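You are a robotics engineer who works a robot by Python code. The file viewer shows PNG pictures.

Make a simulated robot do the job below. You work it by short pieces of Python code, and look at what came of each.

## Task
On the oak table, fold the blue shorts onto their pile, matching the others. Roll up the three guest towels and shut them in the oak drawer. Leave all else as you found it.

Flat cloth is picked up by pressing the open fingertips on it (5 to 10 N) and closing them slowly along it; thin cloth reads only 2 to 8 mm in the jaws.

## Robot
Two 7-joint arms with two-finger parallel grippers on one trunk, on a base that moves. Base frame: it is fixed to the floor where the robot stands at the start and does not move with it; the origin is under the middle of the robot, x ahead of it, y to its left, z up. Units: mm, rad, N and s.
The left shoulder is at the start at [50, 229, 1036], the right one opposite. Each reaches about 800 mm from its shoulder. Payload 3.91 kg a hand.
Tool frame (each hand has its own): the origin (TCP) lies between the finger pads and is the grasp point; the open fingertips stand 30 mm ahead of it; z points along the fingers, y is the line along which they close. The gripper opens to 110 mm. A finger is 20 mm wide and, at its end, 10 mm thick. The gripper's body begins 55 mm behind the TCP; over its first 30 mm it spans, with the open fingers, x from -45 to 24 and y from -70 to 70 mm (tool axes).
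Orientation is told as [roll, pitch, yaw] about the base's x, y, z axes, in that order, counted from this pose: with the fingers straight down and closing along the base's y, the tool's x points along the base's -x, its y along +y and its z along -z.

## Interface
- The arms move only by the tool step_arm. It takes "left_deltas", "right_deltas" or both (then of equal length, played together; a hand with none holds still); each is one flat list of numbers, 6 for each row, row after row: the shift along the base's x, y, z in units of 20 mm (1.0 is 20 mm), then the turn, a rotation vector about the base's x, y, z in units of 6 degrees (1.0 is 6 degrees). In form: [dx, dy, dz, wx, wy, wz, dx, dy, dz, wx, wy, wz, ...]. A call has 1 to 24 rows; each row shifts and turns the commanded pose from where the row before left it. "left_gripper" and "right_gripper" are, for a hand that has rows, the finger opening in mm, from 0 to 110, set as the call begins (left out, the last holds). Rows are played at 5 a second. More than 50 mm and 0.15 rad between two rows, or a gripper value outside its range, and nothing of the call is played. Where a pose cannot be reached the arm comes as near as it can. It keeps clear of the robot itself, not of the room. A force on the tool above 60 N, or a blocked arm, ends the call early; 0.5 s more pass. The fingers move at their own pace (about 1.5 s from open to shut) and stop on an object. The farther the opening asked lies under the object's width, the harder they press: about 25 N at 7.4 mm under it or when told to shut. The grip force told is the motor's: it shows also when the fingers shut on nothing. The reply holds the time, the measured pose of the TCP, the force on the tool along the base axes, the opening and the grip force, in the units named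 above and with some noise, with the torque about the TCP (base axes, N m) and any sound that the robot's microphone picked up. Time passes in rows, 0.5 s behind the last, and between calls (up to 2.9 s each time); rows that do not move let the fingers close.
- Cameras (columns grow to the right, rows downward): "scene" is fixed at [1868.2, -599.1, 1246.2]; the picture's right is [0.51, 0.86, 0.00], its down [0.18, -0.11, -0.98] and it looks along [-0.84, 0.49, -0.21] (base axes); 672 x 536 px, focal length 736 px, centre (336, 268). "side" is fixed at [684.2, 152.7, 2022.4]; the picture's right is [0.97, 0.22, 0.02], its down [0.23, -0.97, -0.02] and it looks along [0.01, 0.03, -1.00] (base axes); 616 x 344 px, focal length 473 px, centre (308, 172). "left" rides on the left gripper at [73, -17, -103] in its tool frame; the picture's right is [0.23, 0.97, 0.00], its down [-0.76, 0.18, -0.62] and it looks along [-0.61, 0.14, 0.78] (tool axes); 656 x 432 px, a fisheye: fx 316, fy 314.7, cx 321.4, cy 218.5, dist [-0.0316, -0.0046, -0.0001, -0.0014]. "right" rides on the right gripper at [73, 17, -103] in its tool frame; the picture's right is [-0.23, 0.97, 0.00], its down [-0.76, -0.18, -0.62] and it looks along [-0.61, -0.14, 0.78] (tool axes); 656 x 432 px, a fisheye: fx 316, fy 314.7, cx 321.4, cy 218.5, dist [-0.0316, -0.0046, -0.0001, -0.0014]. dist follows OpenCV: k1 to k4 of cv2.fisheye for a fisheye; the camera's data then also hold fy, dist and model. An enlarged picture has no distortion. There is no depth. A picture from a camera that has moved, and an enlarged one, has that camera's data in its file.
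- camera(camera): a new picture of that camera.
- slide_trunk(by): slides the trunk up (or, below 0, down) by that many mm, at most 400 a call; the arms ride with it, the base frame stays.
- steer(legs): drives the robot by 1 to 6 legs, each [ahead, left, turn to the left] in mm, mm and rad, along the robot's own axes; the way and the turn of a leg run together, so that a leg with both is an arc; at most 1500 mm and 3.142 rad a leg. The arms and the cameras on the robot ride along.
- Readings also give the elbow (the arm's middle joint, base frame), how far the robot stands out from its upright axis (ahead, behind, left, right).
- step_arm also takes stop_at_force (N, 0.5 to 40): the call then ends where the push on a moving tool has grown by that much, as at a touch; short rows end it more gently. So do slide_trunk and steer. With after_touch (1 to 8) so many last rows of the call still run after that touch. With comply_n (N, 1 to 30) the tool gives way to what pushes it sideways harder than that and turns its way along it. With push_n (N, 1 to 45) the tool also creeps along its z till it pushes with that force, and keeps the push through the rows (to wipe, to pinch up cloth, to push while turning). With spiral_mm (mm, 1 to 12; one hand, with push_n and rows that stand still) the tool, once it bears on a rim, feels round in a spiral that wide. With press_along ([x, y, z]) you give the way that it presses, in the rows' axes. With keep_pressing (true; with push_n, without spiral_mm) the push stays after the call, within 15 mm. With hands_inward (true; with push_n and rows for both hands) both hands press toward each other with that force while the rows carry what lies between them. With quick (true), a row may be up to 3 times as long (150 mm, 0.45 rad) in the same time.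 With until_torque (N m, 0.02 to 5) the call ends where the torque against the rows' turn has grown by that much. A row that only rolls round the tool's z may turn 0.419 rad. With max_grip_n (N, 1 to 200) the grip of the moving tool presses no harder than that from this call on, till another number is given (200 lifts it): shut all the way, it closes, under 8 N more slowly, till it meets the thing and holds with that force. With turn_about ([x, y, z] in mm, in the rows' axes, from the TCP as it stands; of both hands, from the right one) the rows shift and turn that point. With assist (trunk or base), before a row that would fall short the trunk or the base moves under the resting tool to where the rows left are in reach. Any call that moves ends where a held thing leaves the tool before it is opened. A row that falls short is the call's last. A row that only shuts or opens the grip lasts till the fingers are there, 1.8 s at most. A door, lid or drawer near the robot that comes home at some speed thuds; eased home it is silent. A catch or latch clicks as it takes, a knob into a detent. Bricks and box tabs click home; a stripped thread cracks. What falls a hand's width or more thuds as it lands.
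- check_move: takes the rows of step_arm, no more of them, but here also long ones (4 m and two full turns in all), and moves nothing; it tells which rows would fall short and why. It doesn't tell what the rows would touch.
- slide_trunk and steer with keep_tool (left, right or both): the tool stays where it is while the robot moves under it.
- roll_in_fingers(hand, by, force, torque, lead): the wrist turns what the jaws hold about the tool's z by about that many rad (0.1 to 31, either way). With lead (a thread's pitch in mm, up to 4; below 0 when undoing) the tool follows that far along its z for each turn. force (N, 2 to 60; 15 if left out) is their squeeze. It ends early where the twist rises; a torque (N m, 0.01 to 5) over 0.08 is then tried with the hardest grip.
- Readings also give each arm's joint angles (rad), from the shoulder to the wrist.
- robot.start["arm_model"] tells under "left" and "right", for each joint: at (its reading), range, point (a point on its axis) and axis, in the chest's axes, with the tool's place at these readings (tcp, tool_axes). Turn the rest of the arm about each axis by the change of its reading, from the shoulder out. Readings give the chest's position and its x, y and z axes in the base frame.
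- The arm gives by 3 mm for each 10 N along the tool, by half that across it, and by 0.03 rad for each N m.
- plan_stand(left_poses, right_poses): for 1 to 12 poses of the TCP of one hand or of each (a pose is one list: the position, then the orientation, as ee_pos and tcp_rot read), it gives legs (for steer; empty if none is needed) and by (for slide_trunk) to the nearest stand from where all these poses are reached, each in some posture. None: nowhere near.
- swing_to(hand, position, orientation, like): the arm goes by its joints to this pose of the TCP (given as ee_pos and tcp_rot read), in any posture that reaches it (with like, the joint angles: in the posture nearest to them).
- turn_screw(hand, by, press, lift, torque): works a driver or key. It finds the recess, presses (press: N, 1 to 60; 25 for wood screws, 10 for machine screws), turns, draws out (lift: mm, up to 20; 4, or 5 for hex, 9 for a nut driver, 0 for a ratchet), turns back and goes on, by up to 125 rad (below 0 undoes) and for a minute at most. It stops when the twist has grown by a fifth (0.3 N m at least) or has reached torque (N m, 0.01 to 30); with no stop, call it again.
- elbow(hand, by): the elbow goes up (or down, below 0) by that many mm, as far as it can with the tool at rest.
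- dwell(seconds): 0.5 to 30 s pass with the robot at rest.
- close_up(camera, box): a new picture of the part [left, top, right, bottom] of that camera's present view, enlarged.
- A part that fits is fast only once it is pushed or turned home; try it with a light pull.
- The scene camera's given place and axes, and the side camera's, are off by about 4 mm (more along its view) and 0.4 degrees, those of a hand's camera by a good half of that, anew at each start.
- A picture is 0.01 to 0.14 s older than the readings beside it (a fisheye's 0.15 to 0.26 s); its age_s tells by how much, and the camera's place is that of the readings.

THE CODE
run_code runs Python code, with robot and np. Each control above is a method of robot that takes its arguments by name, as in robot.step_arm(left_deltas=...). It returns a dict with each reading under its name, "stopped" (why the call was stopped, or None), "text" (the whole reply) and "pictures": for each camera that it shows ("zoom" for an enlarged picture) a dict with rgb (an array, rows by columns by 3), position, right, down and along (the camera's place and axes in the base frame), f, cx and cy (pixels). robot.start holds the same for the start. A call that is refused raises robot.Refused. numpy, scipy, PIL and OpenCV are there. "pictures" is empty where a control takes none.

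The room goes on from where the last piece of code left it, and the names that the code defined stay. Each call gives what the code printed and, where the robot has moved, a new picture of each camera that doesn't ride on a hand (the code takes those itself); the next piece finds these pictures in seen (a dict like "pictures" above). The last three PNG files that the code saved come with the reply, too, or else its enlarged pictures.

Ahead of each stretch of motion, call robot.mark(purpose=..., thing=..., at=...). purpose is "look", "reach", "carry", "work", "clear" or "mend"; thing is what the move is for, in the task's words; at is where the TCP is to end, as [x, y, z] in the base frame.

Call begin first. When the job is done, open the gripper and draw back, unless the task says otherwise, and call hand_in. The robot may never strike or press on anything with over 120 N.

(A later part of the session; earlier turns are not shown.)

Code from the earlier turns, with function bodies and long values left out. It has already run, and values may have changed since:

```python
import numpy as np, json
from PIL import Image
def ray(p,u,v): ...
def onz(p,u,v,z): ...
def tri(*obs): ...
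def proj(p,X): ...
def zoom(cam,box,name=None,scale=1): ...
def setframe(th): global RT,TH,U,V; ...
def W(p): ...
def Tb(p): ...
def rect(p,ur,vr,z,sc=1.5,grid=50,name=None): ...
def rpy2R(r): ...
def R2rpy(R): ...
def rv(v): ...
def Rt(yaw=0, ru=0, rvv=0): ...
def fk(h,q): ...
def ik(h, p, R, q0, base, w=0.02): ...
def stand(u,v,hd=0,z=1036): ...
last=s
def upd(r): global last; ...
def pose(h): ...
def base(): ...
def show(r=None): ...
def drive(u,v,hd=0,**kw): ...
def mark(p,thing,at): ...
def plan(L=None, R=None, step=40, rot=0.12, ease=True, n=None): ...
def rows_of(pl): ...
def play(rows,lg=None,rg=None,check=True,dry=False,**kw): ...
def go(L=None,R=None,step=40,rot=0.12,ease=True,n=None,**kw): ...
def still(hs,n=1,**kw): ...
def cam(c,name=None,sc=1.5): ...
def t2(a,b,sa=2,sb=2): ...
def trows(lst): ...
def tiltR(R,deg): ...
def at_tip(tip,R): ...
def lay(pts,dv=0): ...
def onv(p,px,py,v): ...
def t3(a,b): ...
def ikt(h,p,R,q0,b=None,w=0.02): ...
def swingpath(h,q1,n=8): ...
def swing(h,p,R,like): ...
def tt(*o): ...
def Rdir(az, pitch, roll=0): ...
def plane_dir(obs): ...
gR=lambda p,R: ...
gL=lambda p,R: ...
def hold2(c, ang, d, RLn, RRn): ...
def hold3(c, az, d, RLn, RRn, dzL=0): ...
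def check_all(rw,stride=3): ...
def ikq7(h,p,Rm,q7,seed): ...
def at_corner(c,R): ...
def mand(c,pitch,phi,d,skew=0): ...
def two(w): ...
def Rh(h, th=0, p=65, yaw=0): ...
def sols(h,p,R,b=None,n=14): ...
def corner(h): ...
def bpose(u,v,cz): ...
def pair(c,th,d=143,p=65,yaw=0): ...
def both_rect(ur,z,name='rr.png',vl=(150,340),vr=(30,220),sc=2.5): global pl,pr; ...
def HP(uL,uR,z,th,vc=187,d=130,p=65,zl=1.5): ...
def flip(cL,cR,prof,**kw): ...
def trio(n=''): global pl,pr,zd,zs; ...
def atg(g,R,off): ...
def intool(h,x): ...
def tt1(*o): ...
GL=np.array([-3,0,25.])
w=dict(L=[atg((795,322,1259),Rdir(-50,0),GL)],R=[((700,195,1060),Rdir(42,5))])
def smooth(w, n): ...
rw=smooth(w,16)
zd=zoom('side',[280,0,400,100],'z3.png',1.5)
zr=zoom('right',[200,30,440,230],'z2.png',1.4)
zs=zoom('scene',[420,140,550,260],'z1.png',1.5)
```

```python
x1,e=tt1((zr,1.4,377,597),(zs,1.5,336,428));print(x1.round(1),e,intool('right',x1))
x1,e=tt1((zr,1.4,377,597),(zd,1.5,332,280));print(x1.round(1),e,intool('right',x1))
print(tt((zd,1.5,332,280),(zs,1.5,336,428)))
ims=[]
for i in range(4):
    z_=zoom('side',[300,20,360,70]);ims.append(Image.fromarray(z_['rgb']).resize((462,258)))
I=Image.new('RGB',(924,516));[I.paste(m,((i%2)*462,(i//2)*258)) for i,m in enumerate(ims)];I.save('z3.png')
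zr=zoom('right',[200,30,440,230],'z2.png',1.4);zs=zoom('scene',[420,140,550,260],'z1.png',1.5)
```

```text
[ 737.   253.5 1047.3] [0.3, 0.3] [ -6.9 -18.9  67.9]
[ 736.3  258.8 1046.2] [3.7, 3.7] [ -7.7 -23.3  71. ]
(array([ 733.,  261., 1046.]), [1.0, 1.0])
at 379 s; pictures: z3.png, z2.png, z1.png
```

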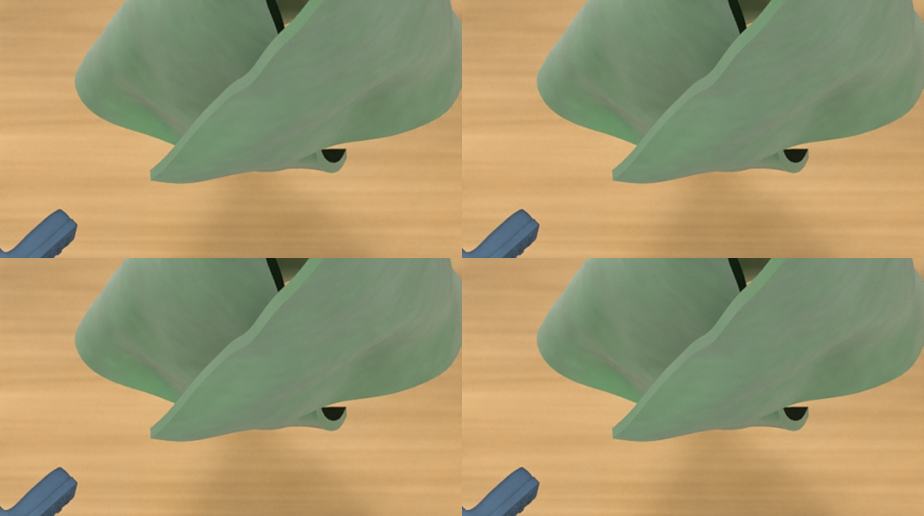

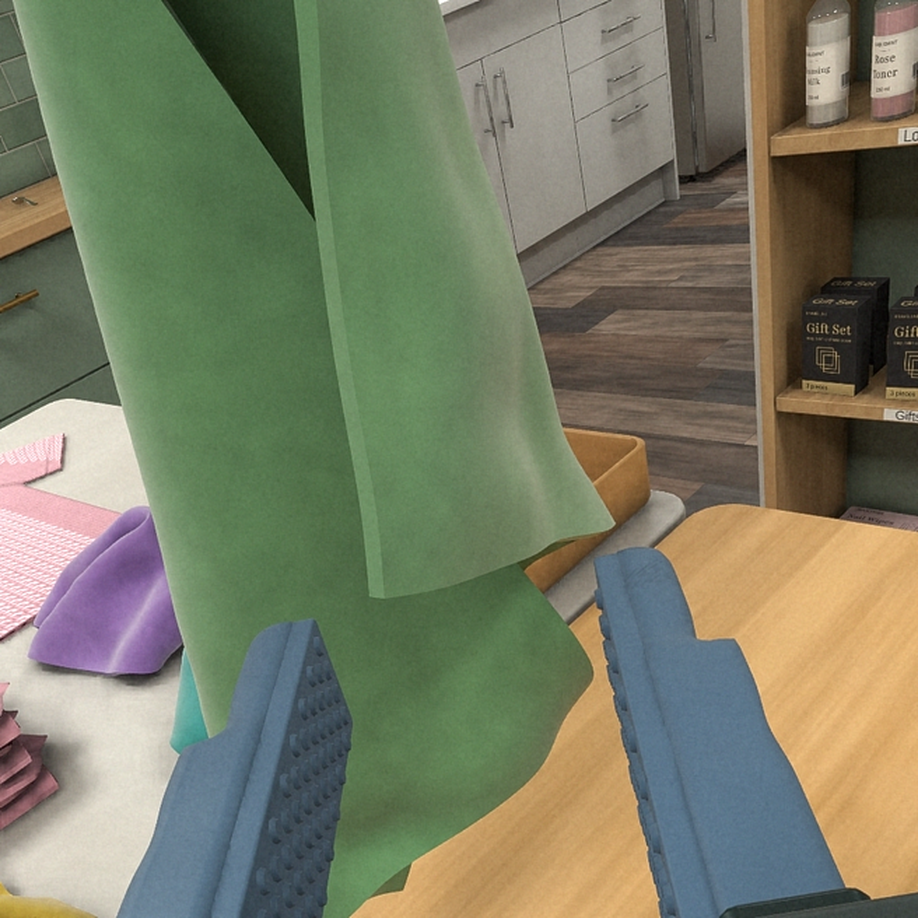

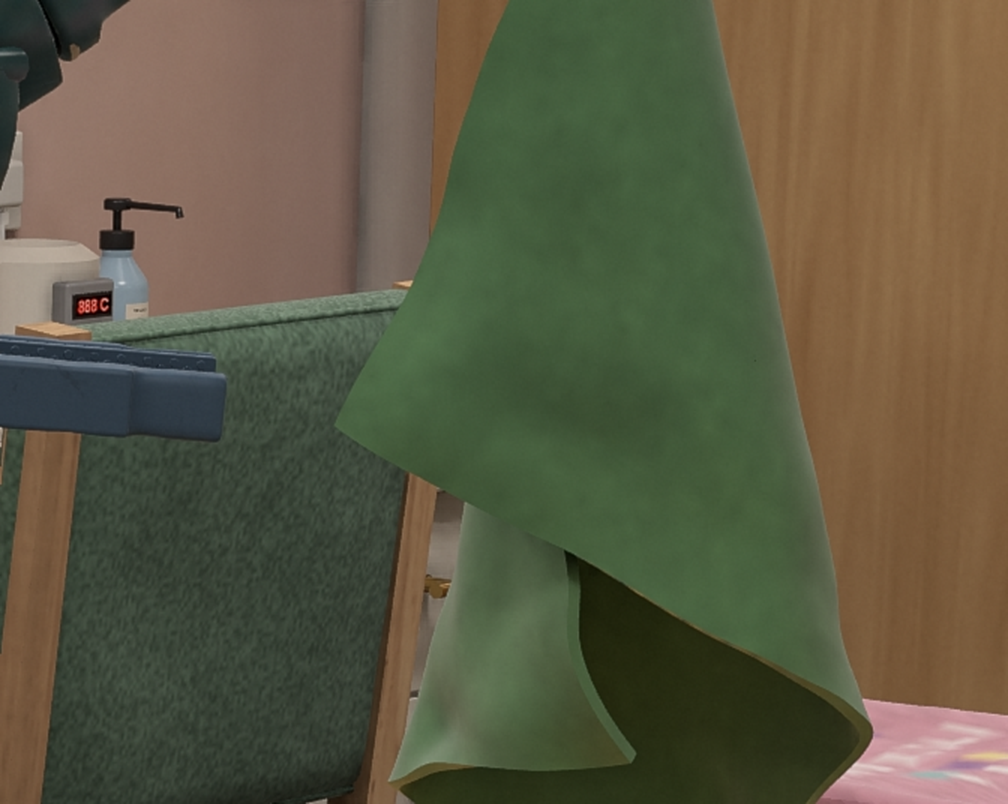

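```python
Rr=Rdir(26,10)
w=[((700,229,1074),Rdir(29,9)),((737,251,1069),Rr)]
rw=rows_of(plan(R=w,step=16));print(check_all(rw));play(rw,rg=44)
zoom('right',[200,60,440,260],'z1.png',1.2)
still(['right'],3,rg=0);show()
zr=zoom('right',[200,60,440,260],'z2.png',1.2);zs=zoom('scene',[420,140,550,260],'z3.png',1.5)
```

```text
(1, 'every row is in reach')
L [ 779.3  341.7 1261.9] z [ 0.65 -0.76 -0.  ] y [-0.76 -0.65 -0.  ] F [-0.   0.3 -1.2] w 2.8 g 25.2 q [ 2.36  0.73 -2.13  1.84 -0.65 -0.12 -0.37]
R [ 736.6  251.7 1069.1] z [ 0.89  0.43 -0.18] y [ 0.44 -0.9   0.  ] F [ 0.4 -2.4  0. ] w 3.0 g 24.9 q [ 1.97  0.62 -2.06  2.22  0.09 -1.02 -1.23]
base [232.2 287.6] -0.0 chest z 1120.8 t 382.1 stopped None
  >> right joints allow a turn about the tool's z of: [5.585, -2.443] | stops so far: 1
at 382 s; pictures: scene, side, z1.png, z2.png, z3.png
```

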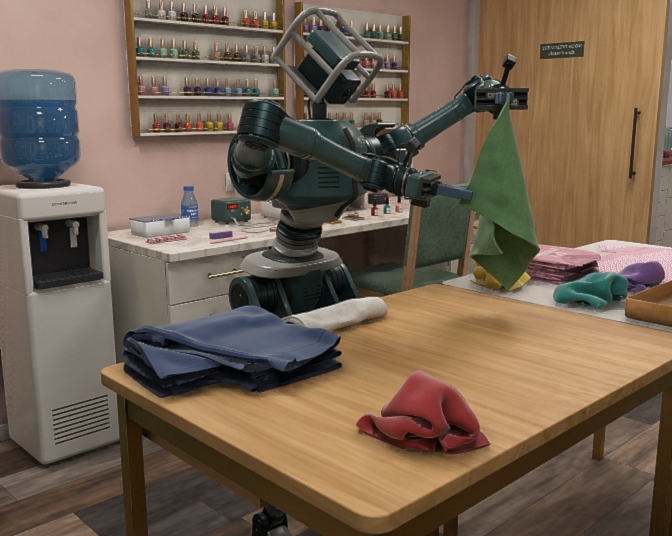

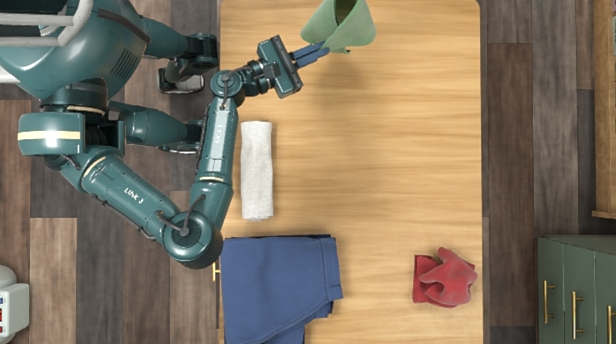

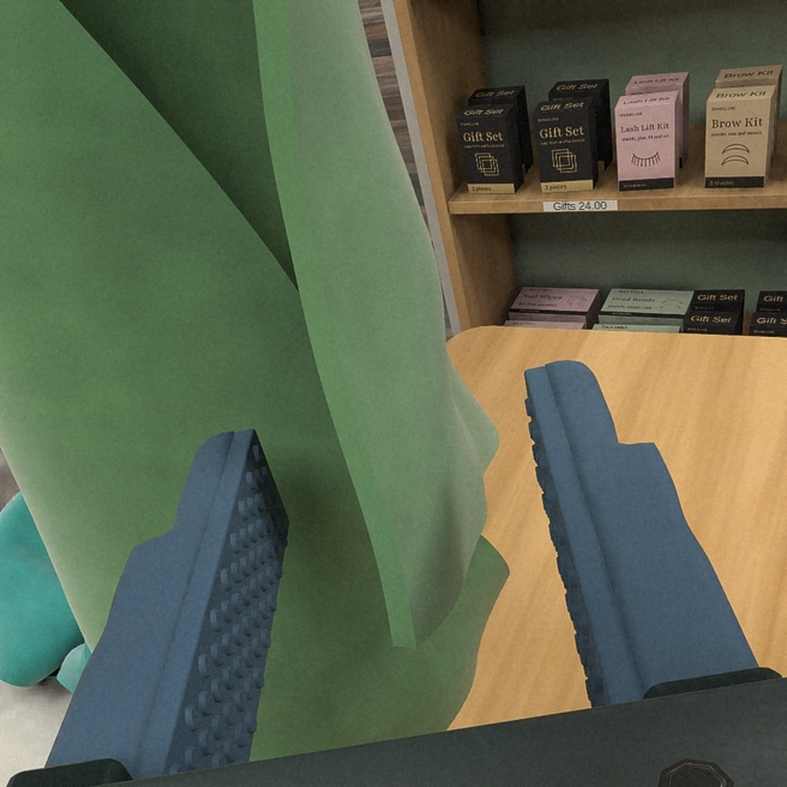

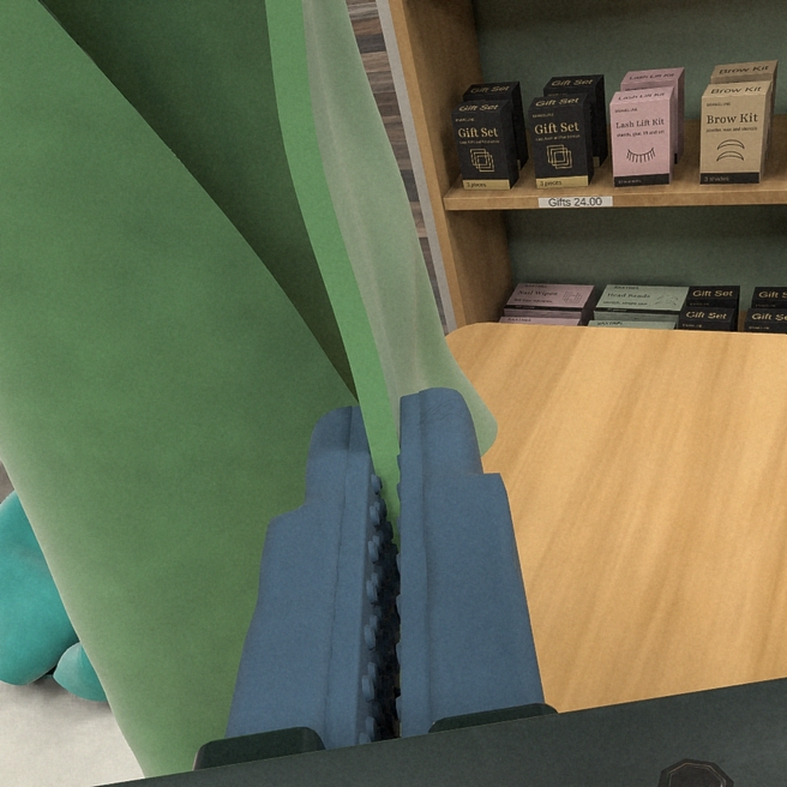

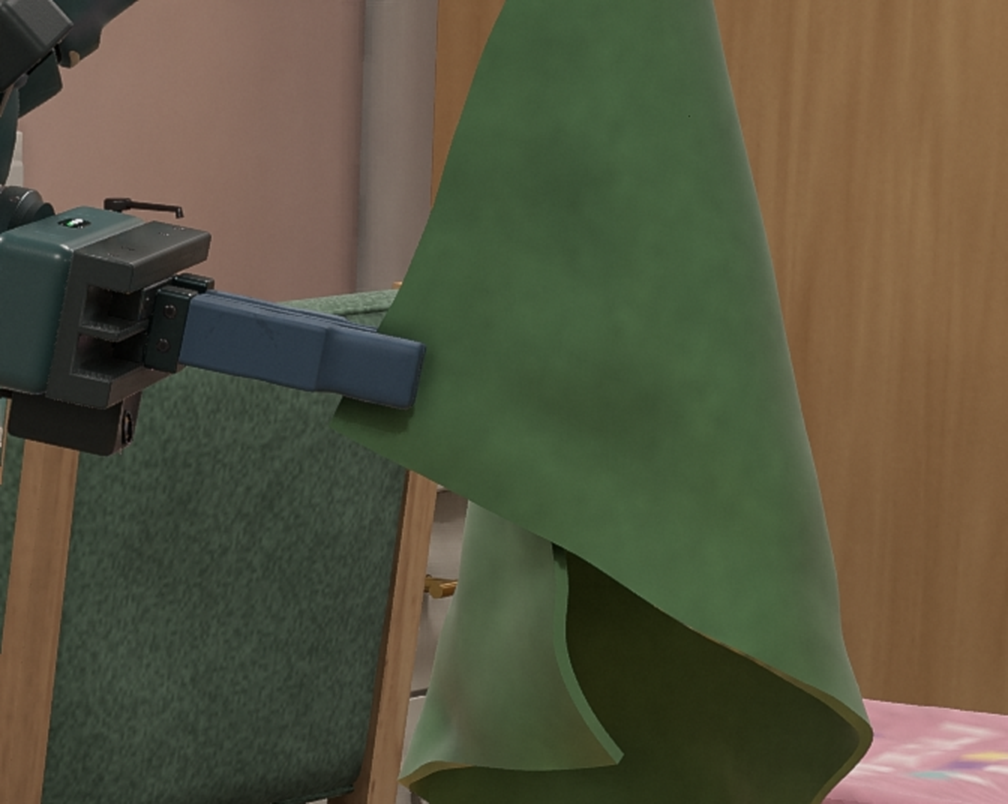

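```python
GR=np.array([5,0,22.])
def grip(h): 
    p,Rm=pose(h);return p+(RT.T@Rm)@(GL if h=='left' else GR)
print(grip('left'),grip('right'),np.linalg.norm(grip('left')-grip('right')))
def hold(c,e,d,RL,RR):
    e=np.array(e,float);e*=d/2/np.linalg.norm(e);return atg(np.array(c)+e,RL,GL),atg(np.array(c)-e,RR,GR)
w=[hold((765,294,1180),(28,115,160),200,Rdir(-66,0),Rdir(52,20)),hold((700,298,1185),(10,185,80),201,Rdir(-84,4),Rdir(80,38)),hold((610,300,1175),(0,1,0.05),203,Rdir(-90,10),Rdir(90,48)),hold((535,300,1165),(0,1,0),204,Rdir(-90,14),Rdir(90,50))]
rw=rows_of(plan(**two(w),step=24,rot=0.11));print(len(rw['left']),check_all(rw))
for i,h in enumerate(('left','right')):
    q=np.array(last[h+'_joint angles'])
    for x_ in w: q,e1,e2,el=ikt(h,*x_[i],q);print(h,q.round(2),e1,e2,el)
```

```text
[ 795.49  322.61 1258.82] [ 756.89  261.55 1070.13] 202.04637084674184
19 (1, 'every row is in reach')
left [ 1.89  0.9  -1.56  1.69 -0.37  0.41 -0.92] 0.0 0.0 [ 480.  747. 1187.]
left [ 1.78  1.05 -1.46  1.72 -0.21  0.83 -1.12] 0.0 0.0 [ 451.  775. 1159.]
left [ 1.78  1.26 -1.48  2.03 -0.26  0.87 -1.1 ] 0.0 0.0 [ 392.  806. 1146.]
left [ 1.84  1.45 -1.46  2.3  -0.33  0.84 -0.96] 0.0 0.0 [ 338.  822. 1138.]
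right [ 2.33  0.78 -2.34  2.06  0.12 -0.09 -1.26] 0.0 0.0 [ 459. -149. 1270.]
right [ 2.6   0.7  -2.48  1.79 -0.04  0.79 -1.17] 0.0 0.0 [ 422. -131. 1323.]
right [ 2.82  0.7  -2.5   1.91 -0.11  1.01 -1.09] 0.0 0.0 [ 374. -131. 1349.]
right [ 2.97  0.85 -2.43  2.15 -0.23  0.99 -0.86] 0.0 0.0 [ 334. -166. 1329.]
at 382 s; pictures: scene, side
```

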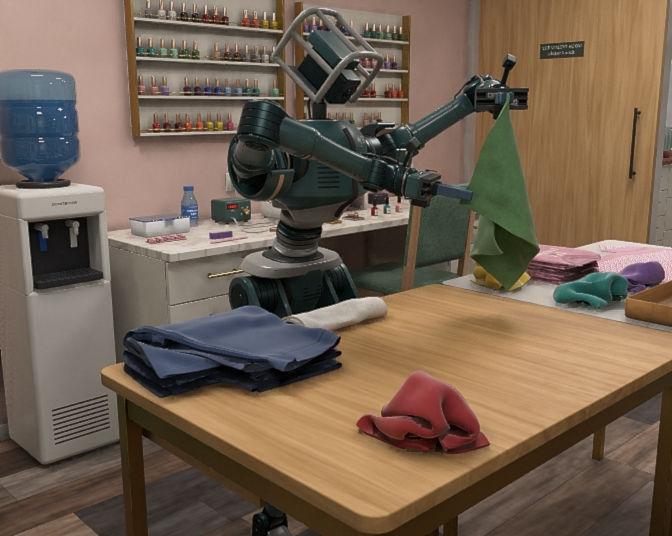

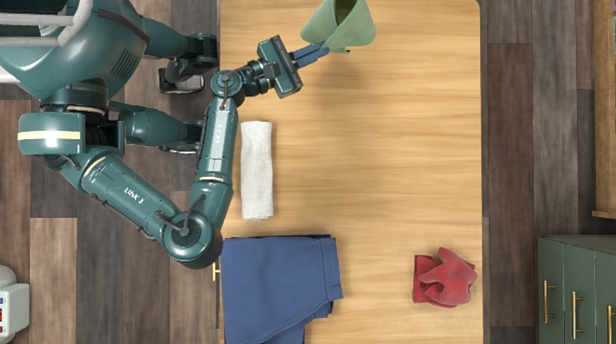

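```python
w[-1]=hold((522,300,1163),(0,1,0),204,Rdir(-90,14),Rdir(90,50))
rw=smooth(two(w),24);print(check_all(rw))
mark('carry','green guest towel',w[-1][1][0])
play(rw);upd(robot.dwell(seconds=1));show();print(grip('left'),grip('right'))
zs=zoom('scene',[310,100,510,310],'z1.png',1.6);zd=zoom('side',[150,0,290,100],'z3.png',1.5)
```

```text
(1, 'every row is in reach')
L [ 522.1  425.1 1171.5] z [-0.01 -0.97 -0.24] y [-1.    0.01  0.  ] F [ 0.3 -1.2 -0.7] w 2.8 g 25.4 q [ 1.54  1.46 -1.15  2.34 -0.36  0.84 -0.92]
R [ 522.2  180.4 1176.6] z [ 0.    0.64 -0.77] y [ 1.   -0.01 -0.  ] F [-0.5 -1.1 -0.4] w 3.0 g 25.0 q [ 2.66  1.03 -2.02  2.19 -0.51  1.09 -0.54]
base [232.2 287.6] -0.0 chest z 1120.1 t 388.1 stopped None
  >> stops so far: 1
[ 521.96  401.53 1162.7 ] [ 522.27  198.37 1162.9 ]
at 389 s; pictures: scene, side, z1.png, z3.png
```

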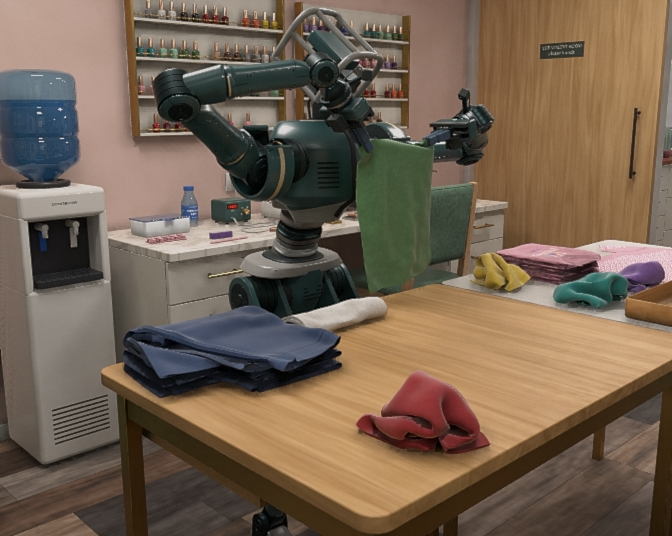

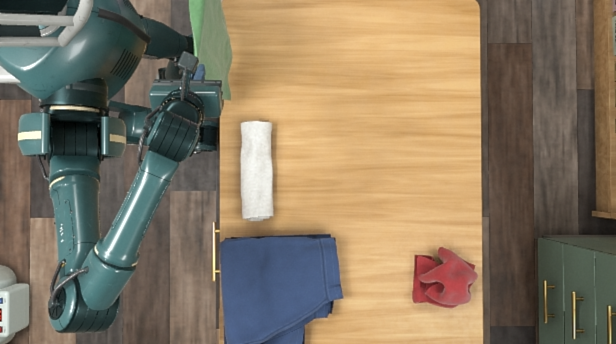

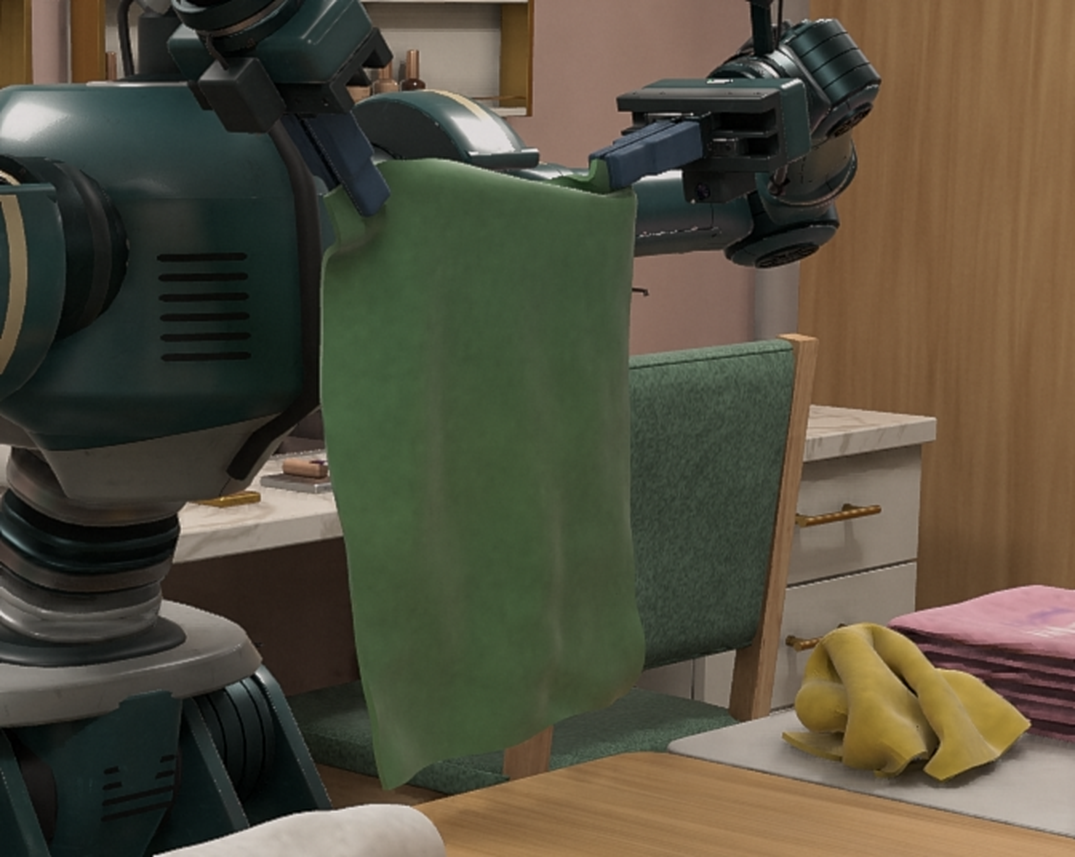

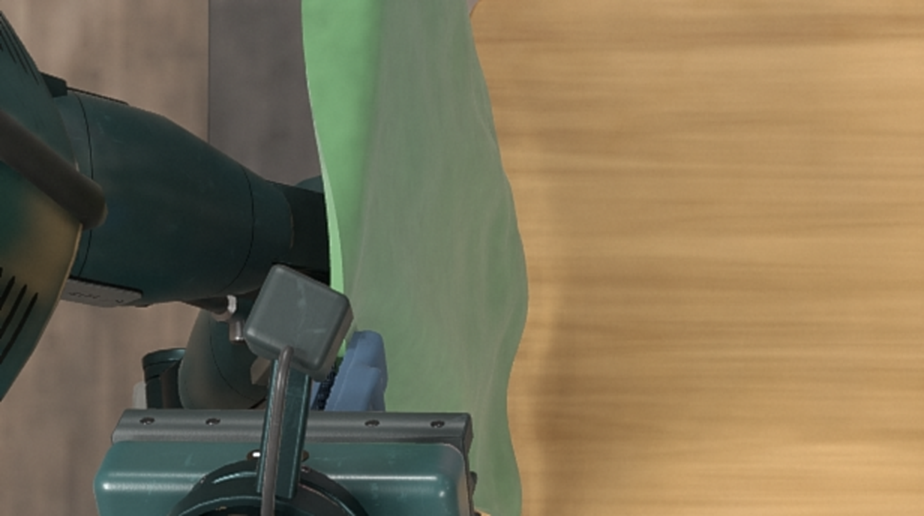

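```python
pc=cam('scene');print('teal',Tb(onz(pc,556,300,800)).round(0),Tb(onz(pc,605,307,800)).round(0),'yellow',Tb(onz(pc,510,290,800)).round(0))
def H2(u,z,th,pl=40,pr=62,d=202,vc=300,du=0):
    return atg((u+du,vc+d/2,z+1.5),Rh('left',th,pl),GL),atg((u,vc-d/2,z),Rh('right',th,pr),GR)
w=[H2(528,1138,0,16,50),H2(635,1026,-2,22,54),H2(755,903,-8,32,60),H2(835,832,-15,38),H2(862,820,-17,40)]
rw=rows_of(plan(**two(w),step=24));print(len(rw['left']),check_all(rw))
mark('work','green guest towel',w[-1][1][0])
play(rw);show()
zoom('scene',[380,250,590,360],'z2.png',1.5);ps=cam('side');rect(ps,(470,950),(100,480),801,2,50,'rr.png');
```

```text
teal [815. 537. 800.] [926. 562. 800.] yellow [685. 542. 800.]
22 (1, 'every row is in reach')
L [856.2 417.6 839.5] z [ 0.19 -0.76 -0.62] y [-0.95 -0.   -0.3 ] F [-0.5 -2.5 -0.5] w 2.8 g 25.2 q [ 1.2   0.52 -1.4   0.92 -0.92  0.94 -1.71]
R [857.3 184.  836.5] z [ 0.25  0.47 -0.84] y [0.96 0.01 0.29] F [-0.3  0.7 -0.5] w 3.0 g 25.3 q [ 1.59  0.42 -2.07  1.09 -0.91  0.67 -1.3 ]
base [232.2 287.6] -0.0 chest z 1119.8 t 395.1 stopped None
  >> left joints allow a turn about the tool's z of: [1.396, -5.236] | right joints allow a turn about the tool's z of: [4.712, -1.745] | stops so far: 1
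at 395 s; pictures: scene, side, z2.png, rr.png
```

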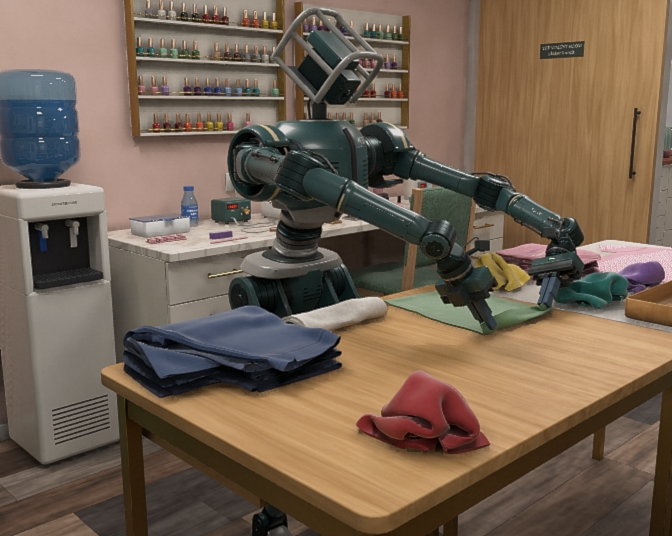

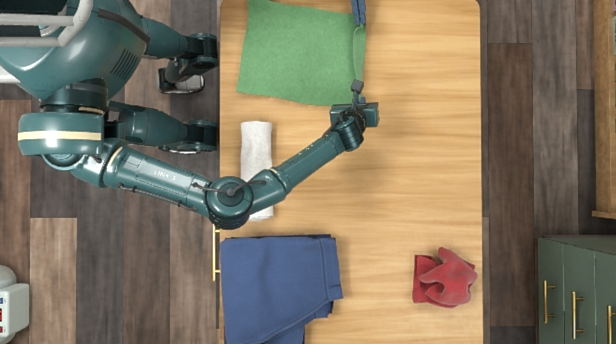

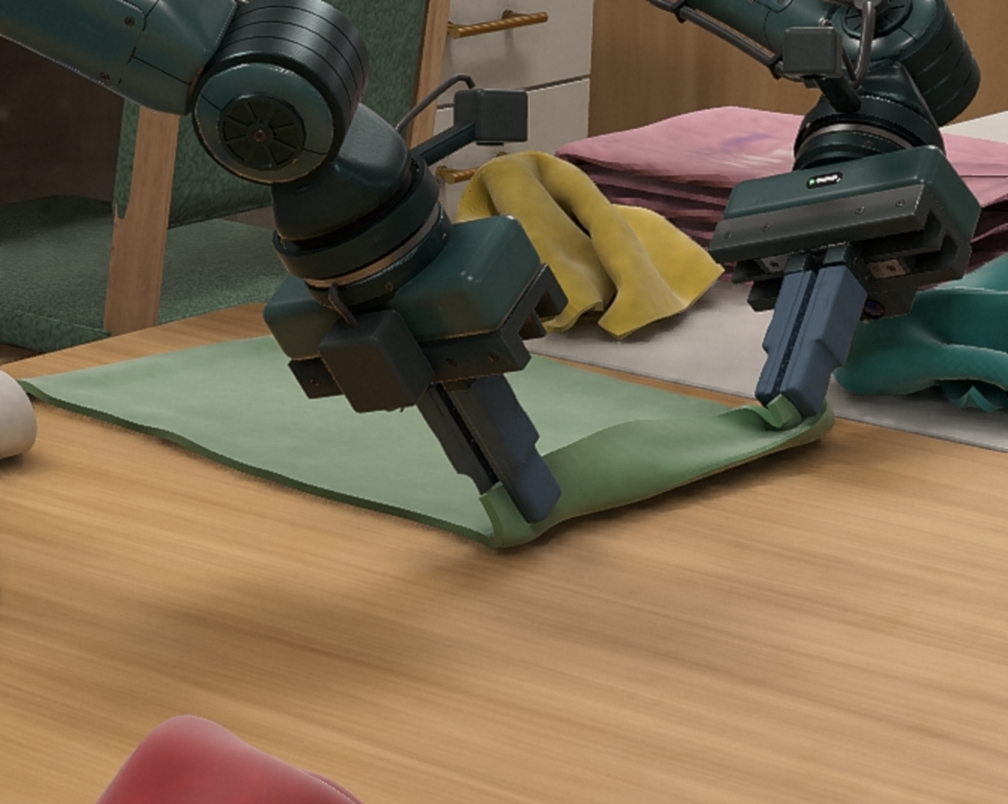

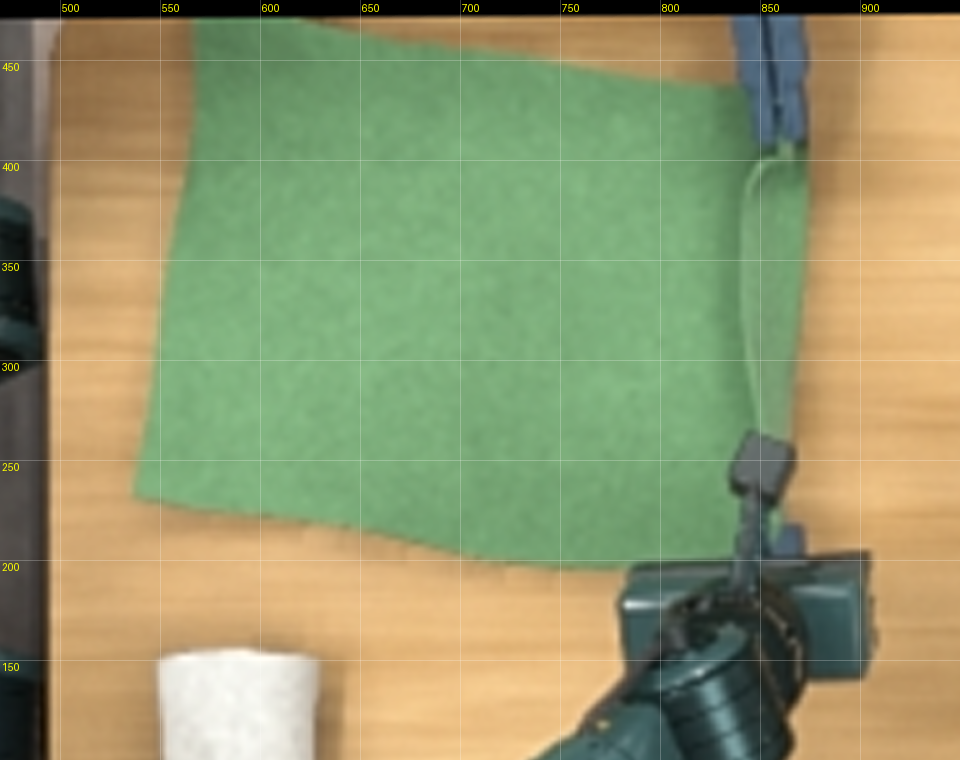

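```python
YW=-7.5
def G2(gl,gr,thl,thr,pl=40,pr=62,yw=YW):
    return atg(gl,Rh('left',thl,pl,yw),GL),atg(gr,Rh('right',thr,pr,yw),GR)
w=[G2((856,401,829),(848,202,835),-20,-22,yw=-2),G2((838,404,830),(815,206,836),-23,-28,yw=-5),G2((819,406,823),(785,210,820),-25,-33)]
mark('work','green guest towel',w[-1][1][0])
go(**two(w),step=14,rot=0.09);show()
zoom('scene',[430,265,570,350],'z2.png',1.5);zd=zoom('side',[290,0,400,120]);rect(zd,(720,900),(160,470),810,3,20,'z1.png');
```

```text
L [814.3 424.1 839.6] z [ 0.17 -0.79 -0.59] y [-0.9   0.12 -0.42] F [-0.  -1.5 -0.5] w 2.8 g 24.8 q [ 1.14  0.67 -1.37  1.16 -0.93  0.89 -1.85]
R [773.7 196.5 834.9] z [ 0.54  0.41 -0.74] y [ 0.83 -0.12  0.54] F [ 1.   0.3 -0.1] w 3.0 g 24.7 q [ 1.66  0.61 -2.17  1.75 -2.38  0.46  0.17]
base [232.2 287.6] -0.0 chest z 1121.1 t 397.4 stopped None
  >> left joints allow a turn about the tool's z of: [1.222, -5.585] | right joints allow a turn about the tool's z of: [4.363, -3.84] | stops so far: 1
at 397 s; pictures: scene, side, z2.png, z1.png
```

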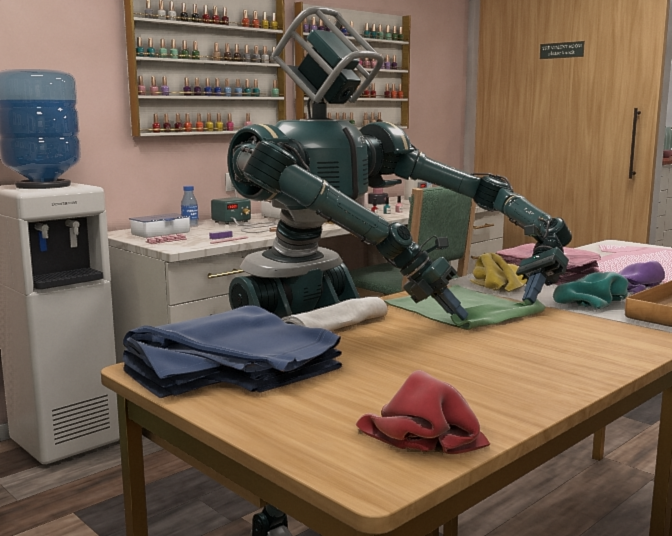

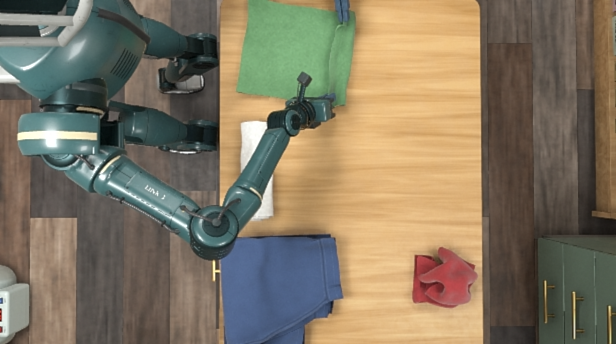

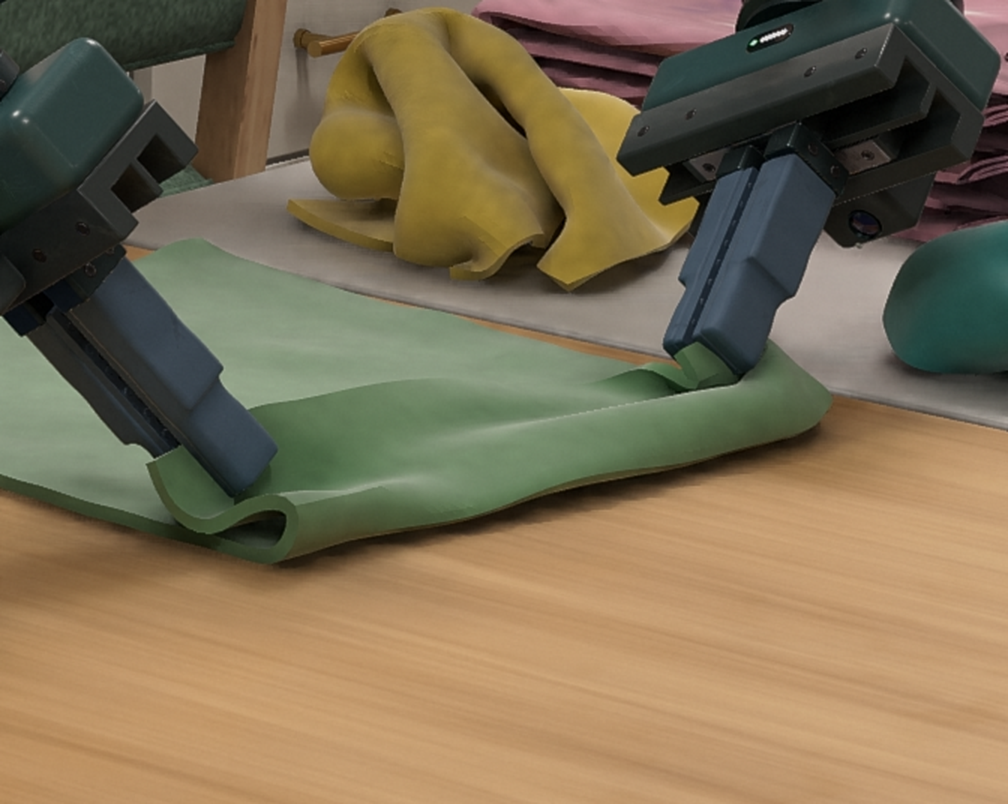

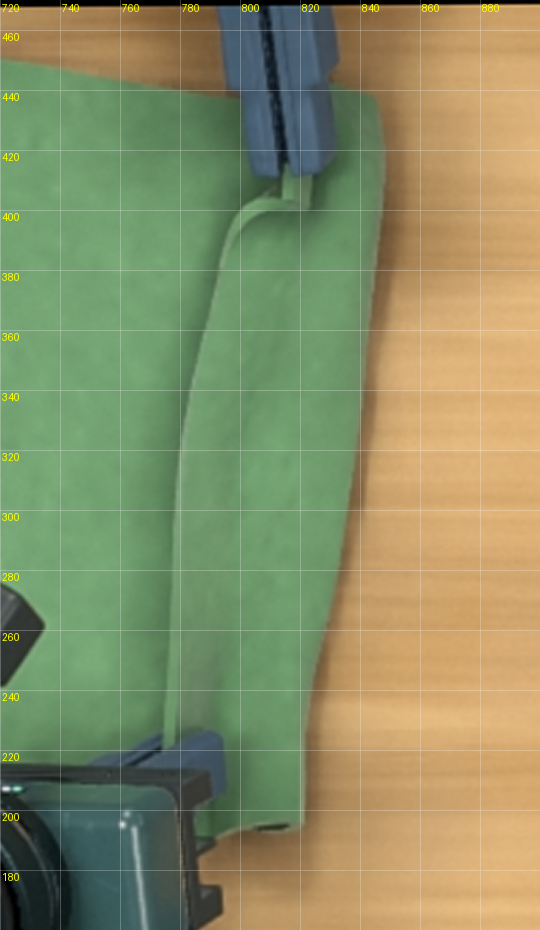

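```python
import inspect
show()
```

```text
L [814.3 424.1 839.6] z [ 0.17 -0.79 -0.59] y [-0.9   0.12 -0.42] F [-0.  -1.5 -0.5] w 2.8 g 24.8 q [ 1.14  0.67 -1.37  1.16 -0.93  0.89 -1.85]
R [773.7 196.5 834.9] z [ 0.54  0.41 -0.74] y [ 0.83 -0.12  0.54] F [ 1.   0.3 -0.1] w 3.0 g 24.7 q [ 1.66  0.61 -2.17  1.75 -2.38  0.46  0.17]
base [232.2 287.6] -0.0 chest z 1121.1 t 397.4 stopped None
  >> left joints allow a turn about the tool's z of: [1.222, -5.585] | right joints allow a turn about the tool's z of: [4.363, -3.84] | stops so far: 1
at 397 s; pictures: none, as the robot has not moved
```

```python
print(GL,GR,YW)
ps=cam('side');rect(ps,(480,1200),(-480,560),800,1.0,50,'s.png')
both_rect((720,900),805,'rr.png',vl=(280,480),vr=(160,360))
```

```text
[-3.  0. 25.] [ 5.  0. 22.] -7.5
at 397 s; pictures: s.png, rr.png
```

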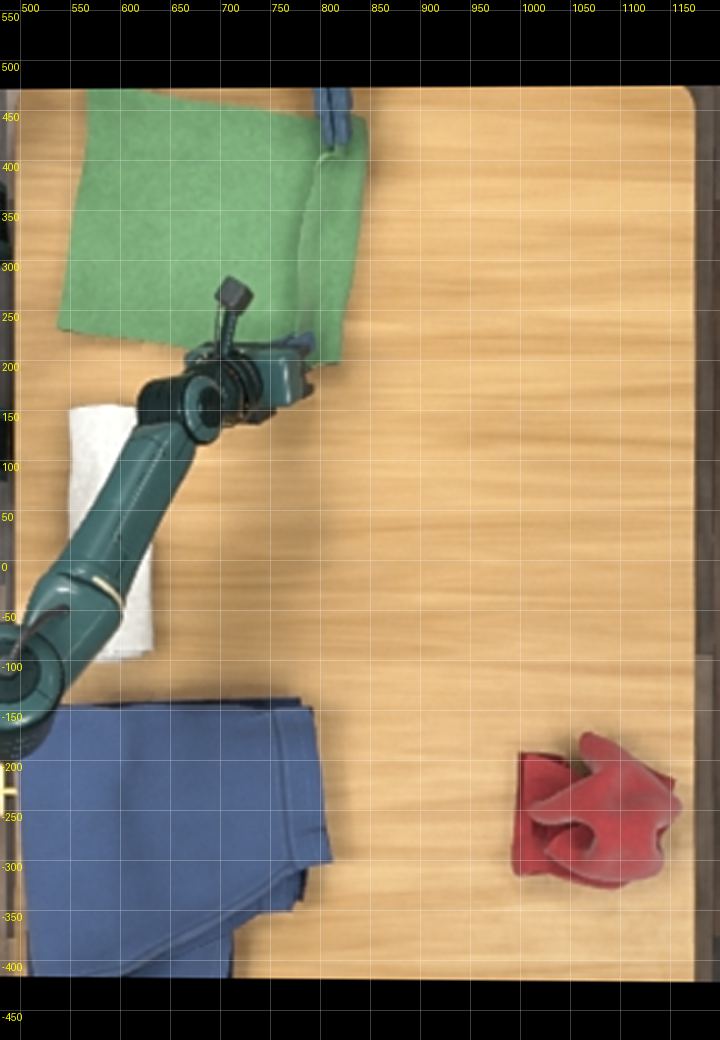

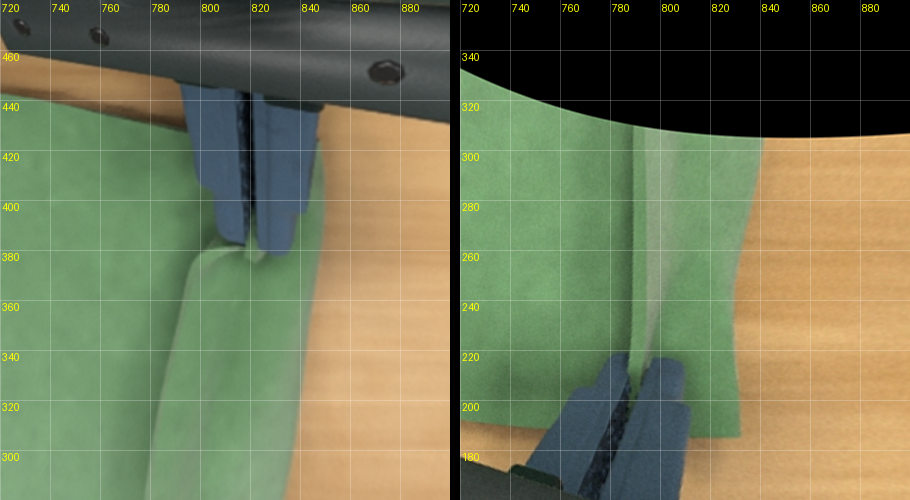

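```python
cam('left','l.png');cam('right','r.png');z=zoom('scene',[230,220,470,400],'z.png')
```

```text
at 397 s; pictures: l.png, r.png, z.png
```

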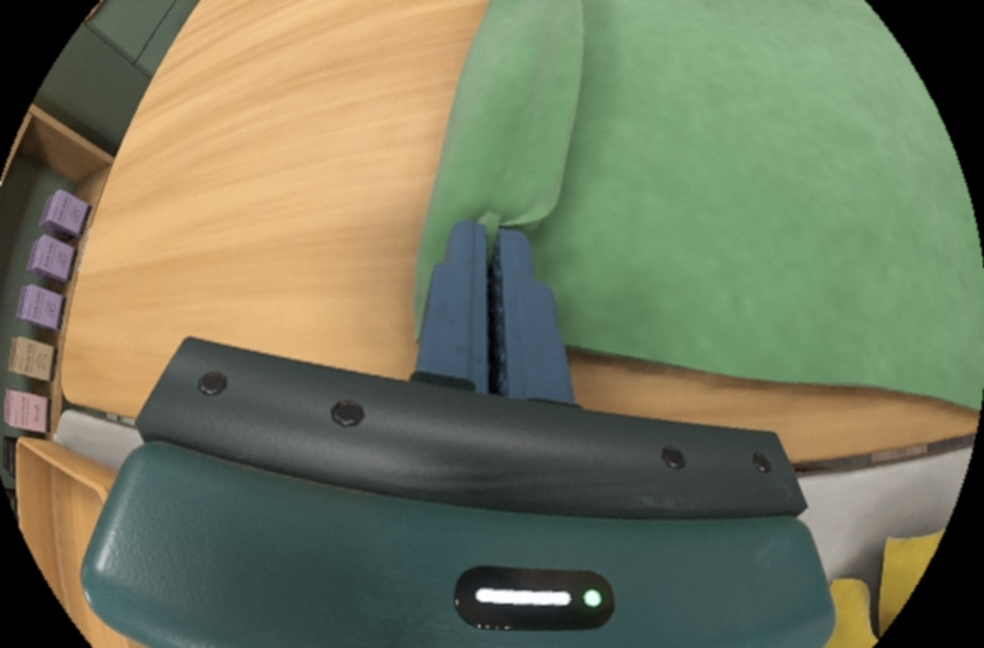

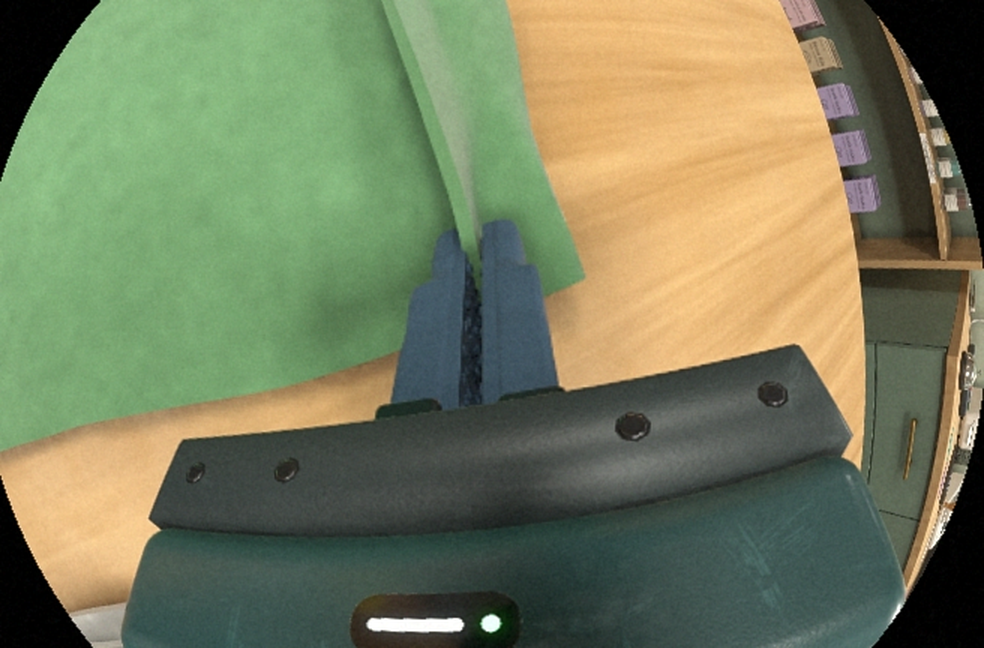

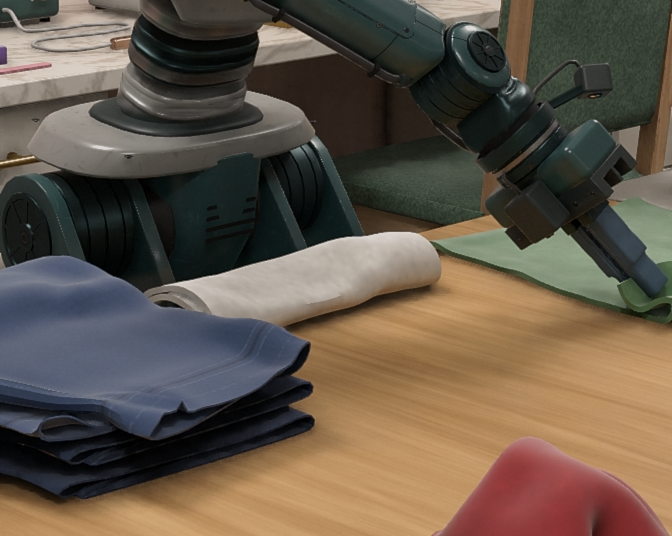

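```python
z=zoom('scene',[430,270,580,390],'z.png',1.4)
```

```text
at 397 s; pictures: z.png
```

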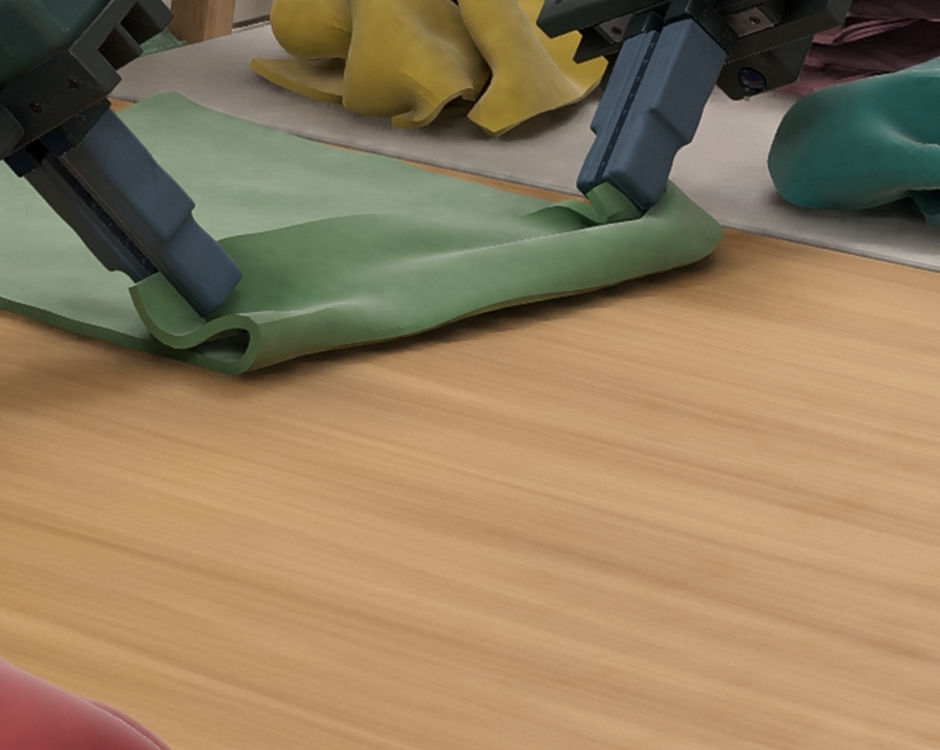

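```python
def PY(cL,cR,z,th,vL,vR,p=65,yaw=YW,zl=1.5):
    return at_corner([cL,vL,z+zl],Rh('left',th,p,yaw)),at_corner([cR,vR,z],Rh('right',th,p,yaw))
for th in (12,8,4,0,-5):
    w=[PY(836,824,806,th,378,248)]
    print(th);go(**two(w),dry=True)
```

```text
12
8 rows: every row is in reach
8
8 rows: every row is in reach
4
7 rows: every row is in reach
0
7 rows: every row is in reach
-5
6 rows: every row is in reach
at 397 s; pictures: scene, side
```

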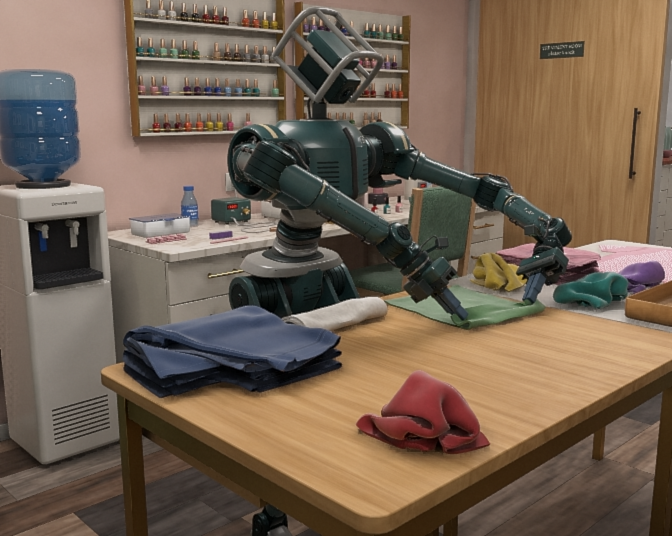

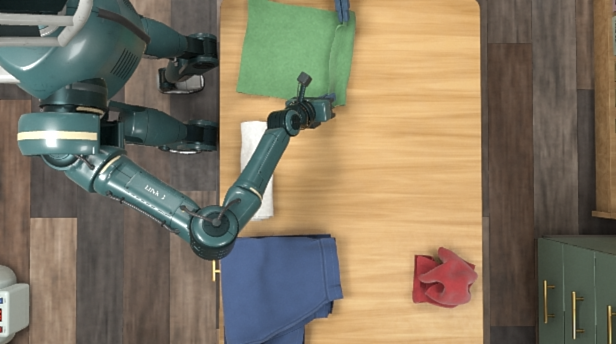

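```python
pL,RL_=pose('left');pR,RR_=pose('right')
pre=PY(836,824,834,10,378,248)
wl=[(pL+[-3,2,8],RL_),(pL+[-8,4,17],RL_),(pL+[-8,2,28],Rh('left',-18,45,YW)),pre[0]]
wr=[(pR+[-4,0,8],RR_),(pR+[-11,0,16],RR_),(pR+[-10,4,28],Rh('right',-24,63,YW)),pre[1]]
mark('reach','green towel',pre[1][0])
r1=rows_of(plan(L=wl[:2],R=wr[:2],n=2,ease=False))
pl_=plan(L=wl,R=wr,step=14,rot=0.1,ease=False)
rw=rows_of(pl_);print(len(rw['left']));print(np.round(pl_['right'][0],0))
play(rw,lg=40,rg=40);show()
both_rect((740,900),812,'rr.png',vl=(280,470),vr=(160,350))
ps=cam('side');rect(ps,(480,950),(100,500),805,2,50,'s.png')
z=zoom('scene',[430,270,580,390],'z.png',1.4)
```

```text
10
[[774. 196. 835.]
 [766. 196. 846.]
 [763. 197. 856.]
 [764. 200. 863.]
 [766. 204. 864.]
 [773. 210. 864.]
 [782. 216. 864.]
 [793. 223. 865.]
 [805. 230. 865.]
 [817. 237. 865.]
 [829. 244. 865.]]
L [840.8 381.  866.1] z [-0.21 -0.4  -0.89] y [-0.98  0.13  0.17] F [ 0.4 -0.7 -0.5] w 39.8 g 0.0 q [ 1.44  0.05 -1.65  0.31 -1.07  1.54 -1.44]
R [829.4 243.6 864.5] z [-0.1   0.44 -0.89] y [ 0.98 -0.13 -0.17] F [-1.4 -1.5 -0.4] w 40.0 g 0.1 q [ 1.51  0.19 -1.82  0.76 -0.95  1.22 -0.98]
base [232.2 287.6] -0.0 chest z 1121.2 t 399.9 stopped None
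  >> left joints allow a turn about the tool's z of: [1.571, -4.363] | right joints allow a turn about the tool's z of: [4.189, -2.094] | stops so far: 1
at 400 s; pictures: scene, side, rr.png, s.png, z.png
```

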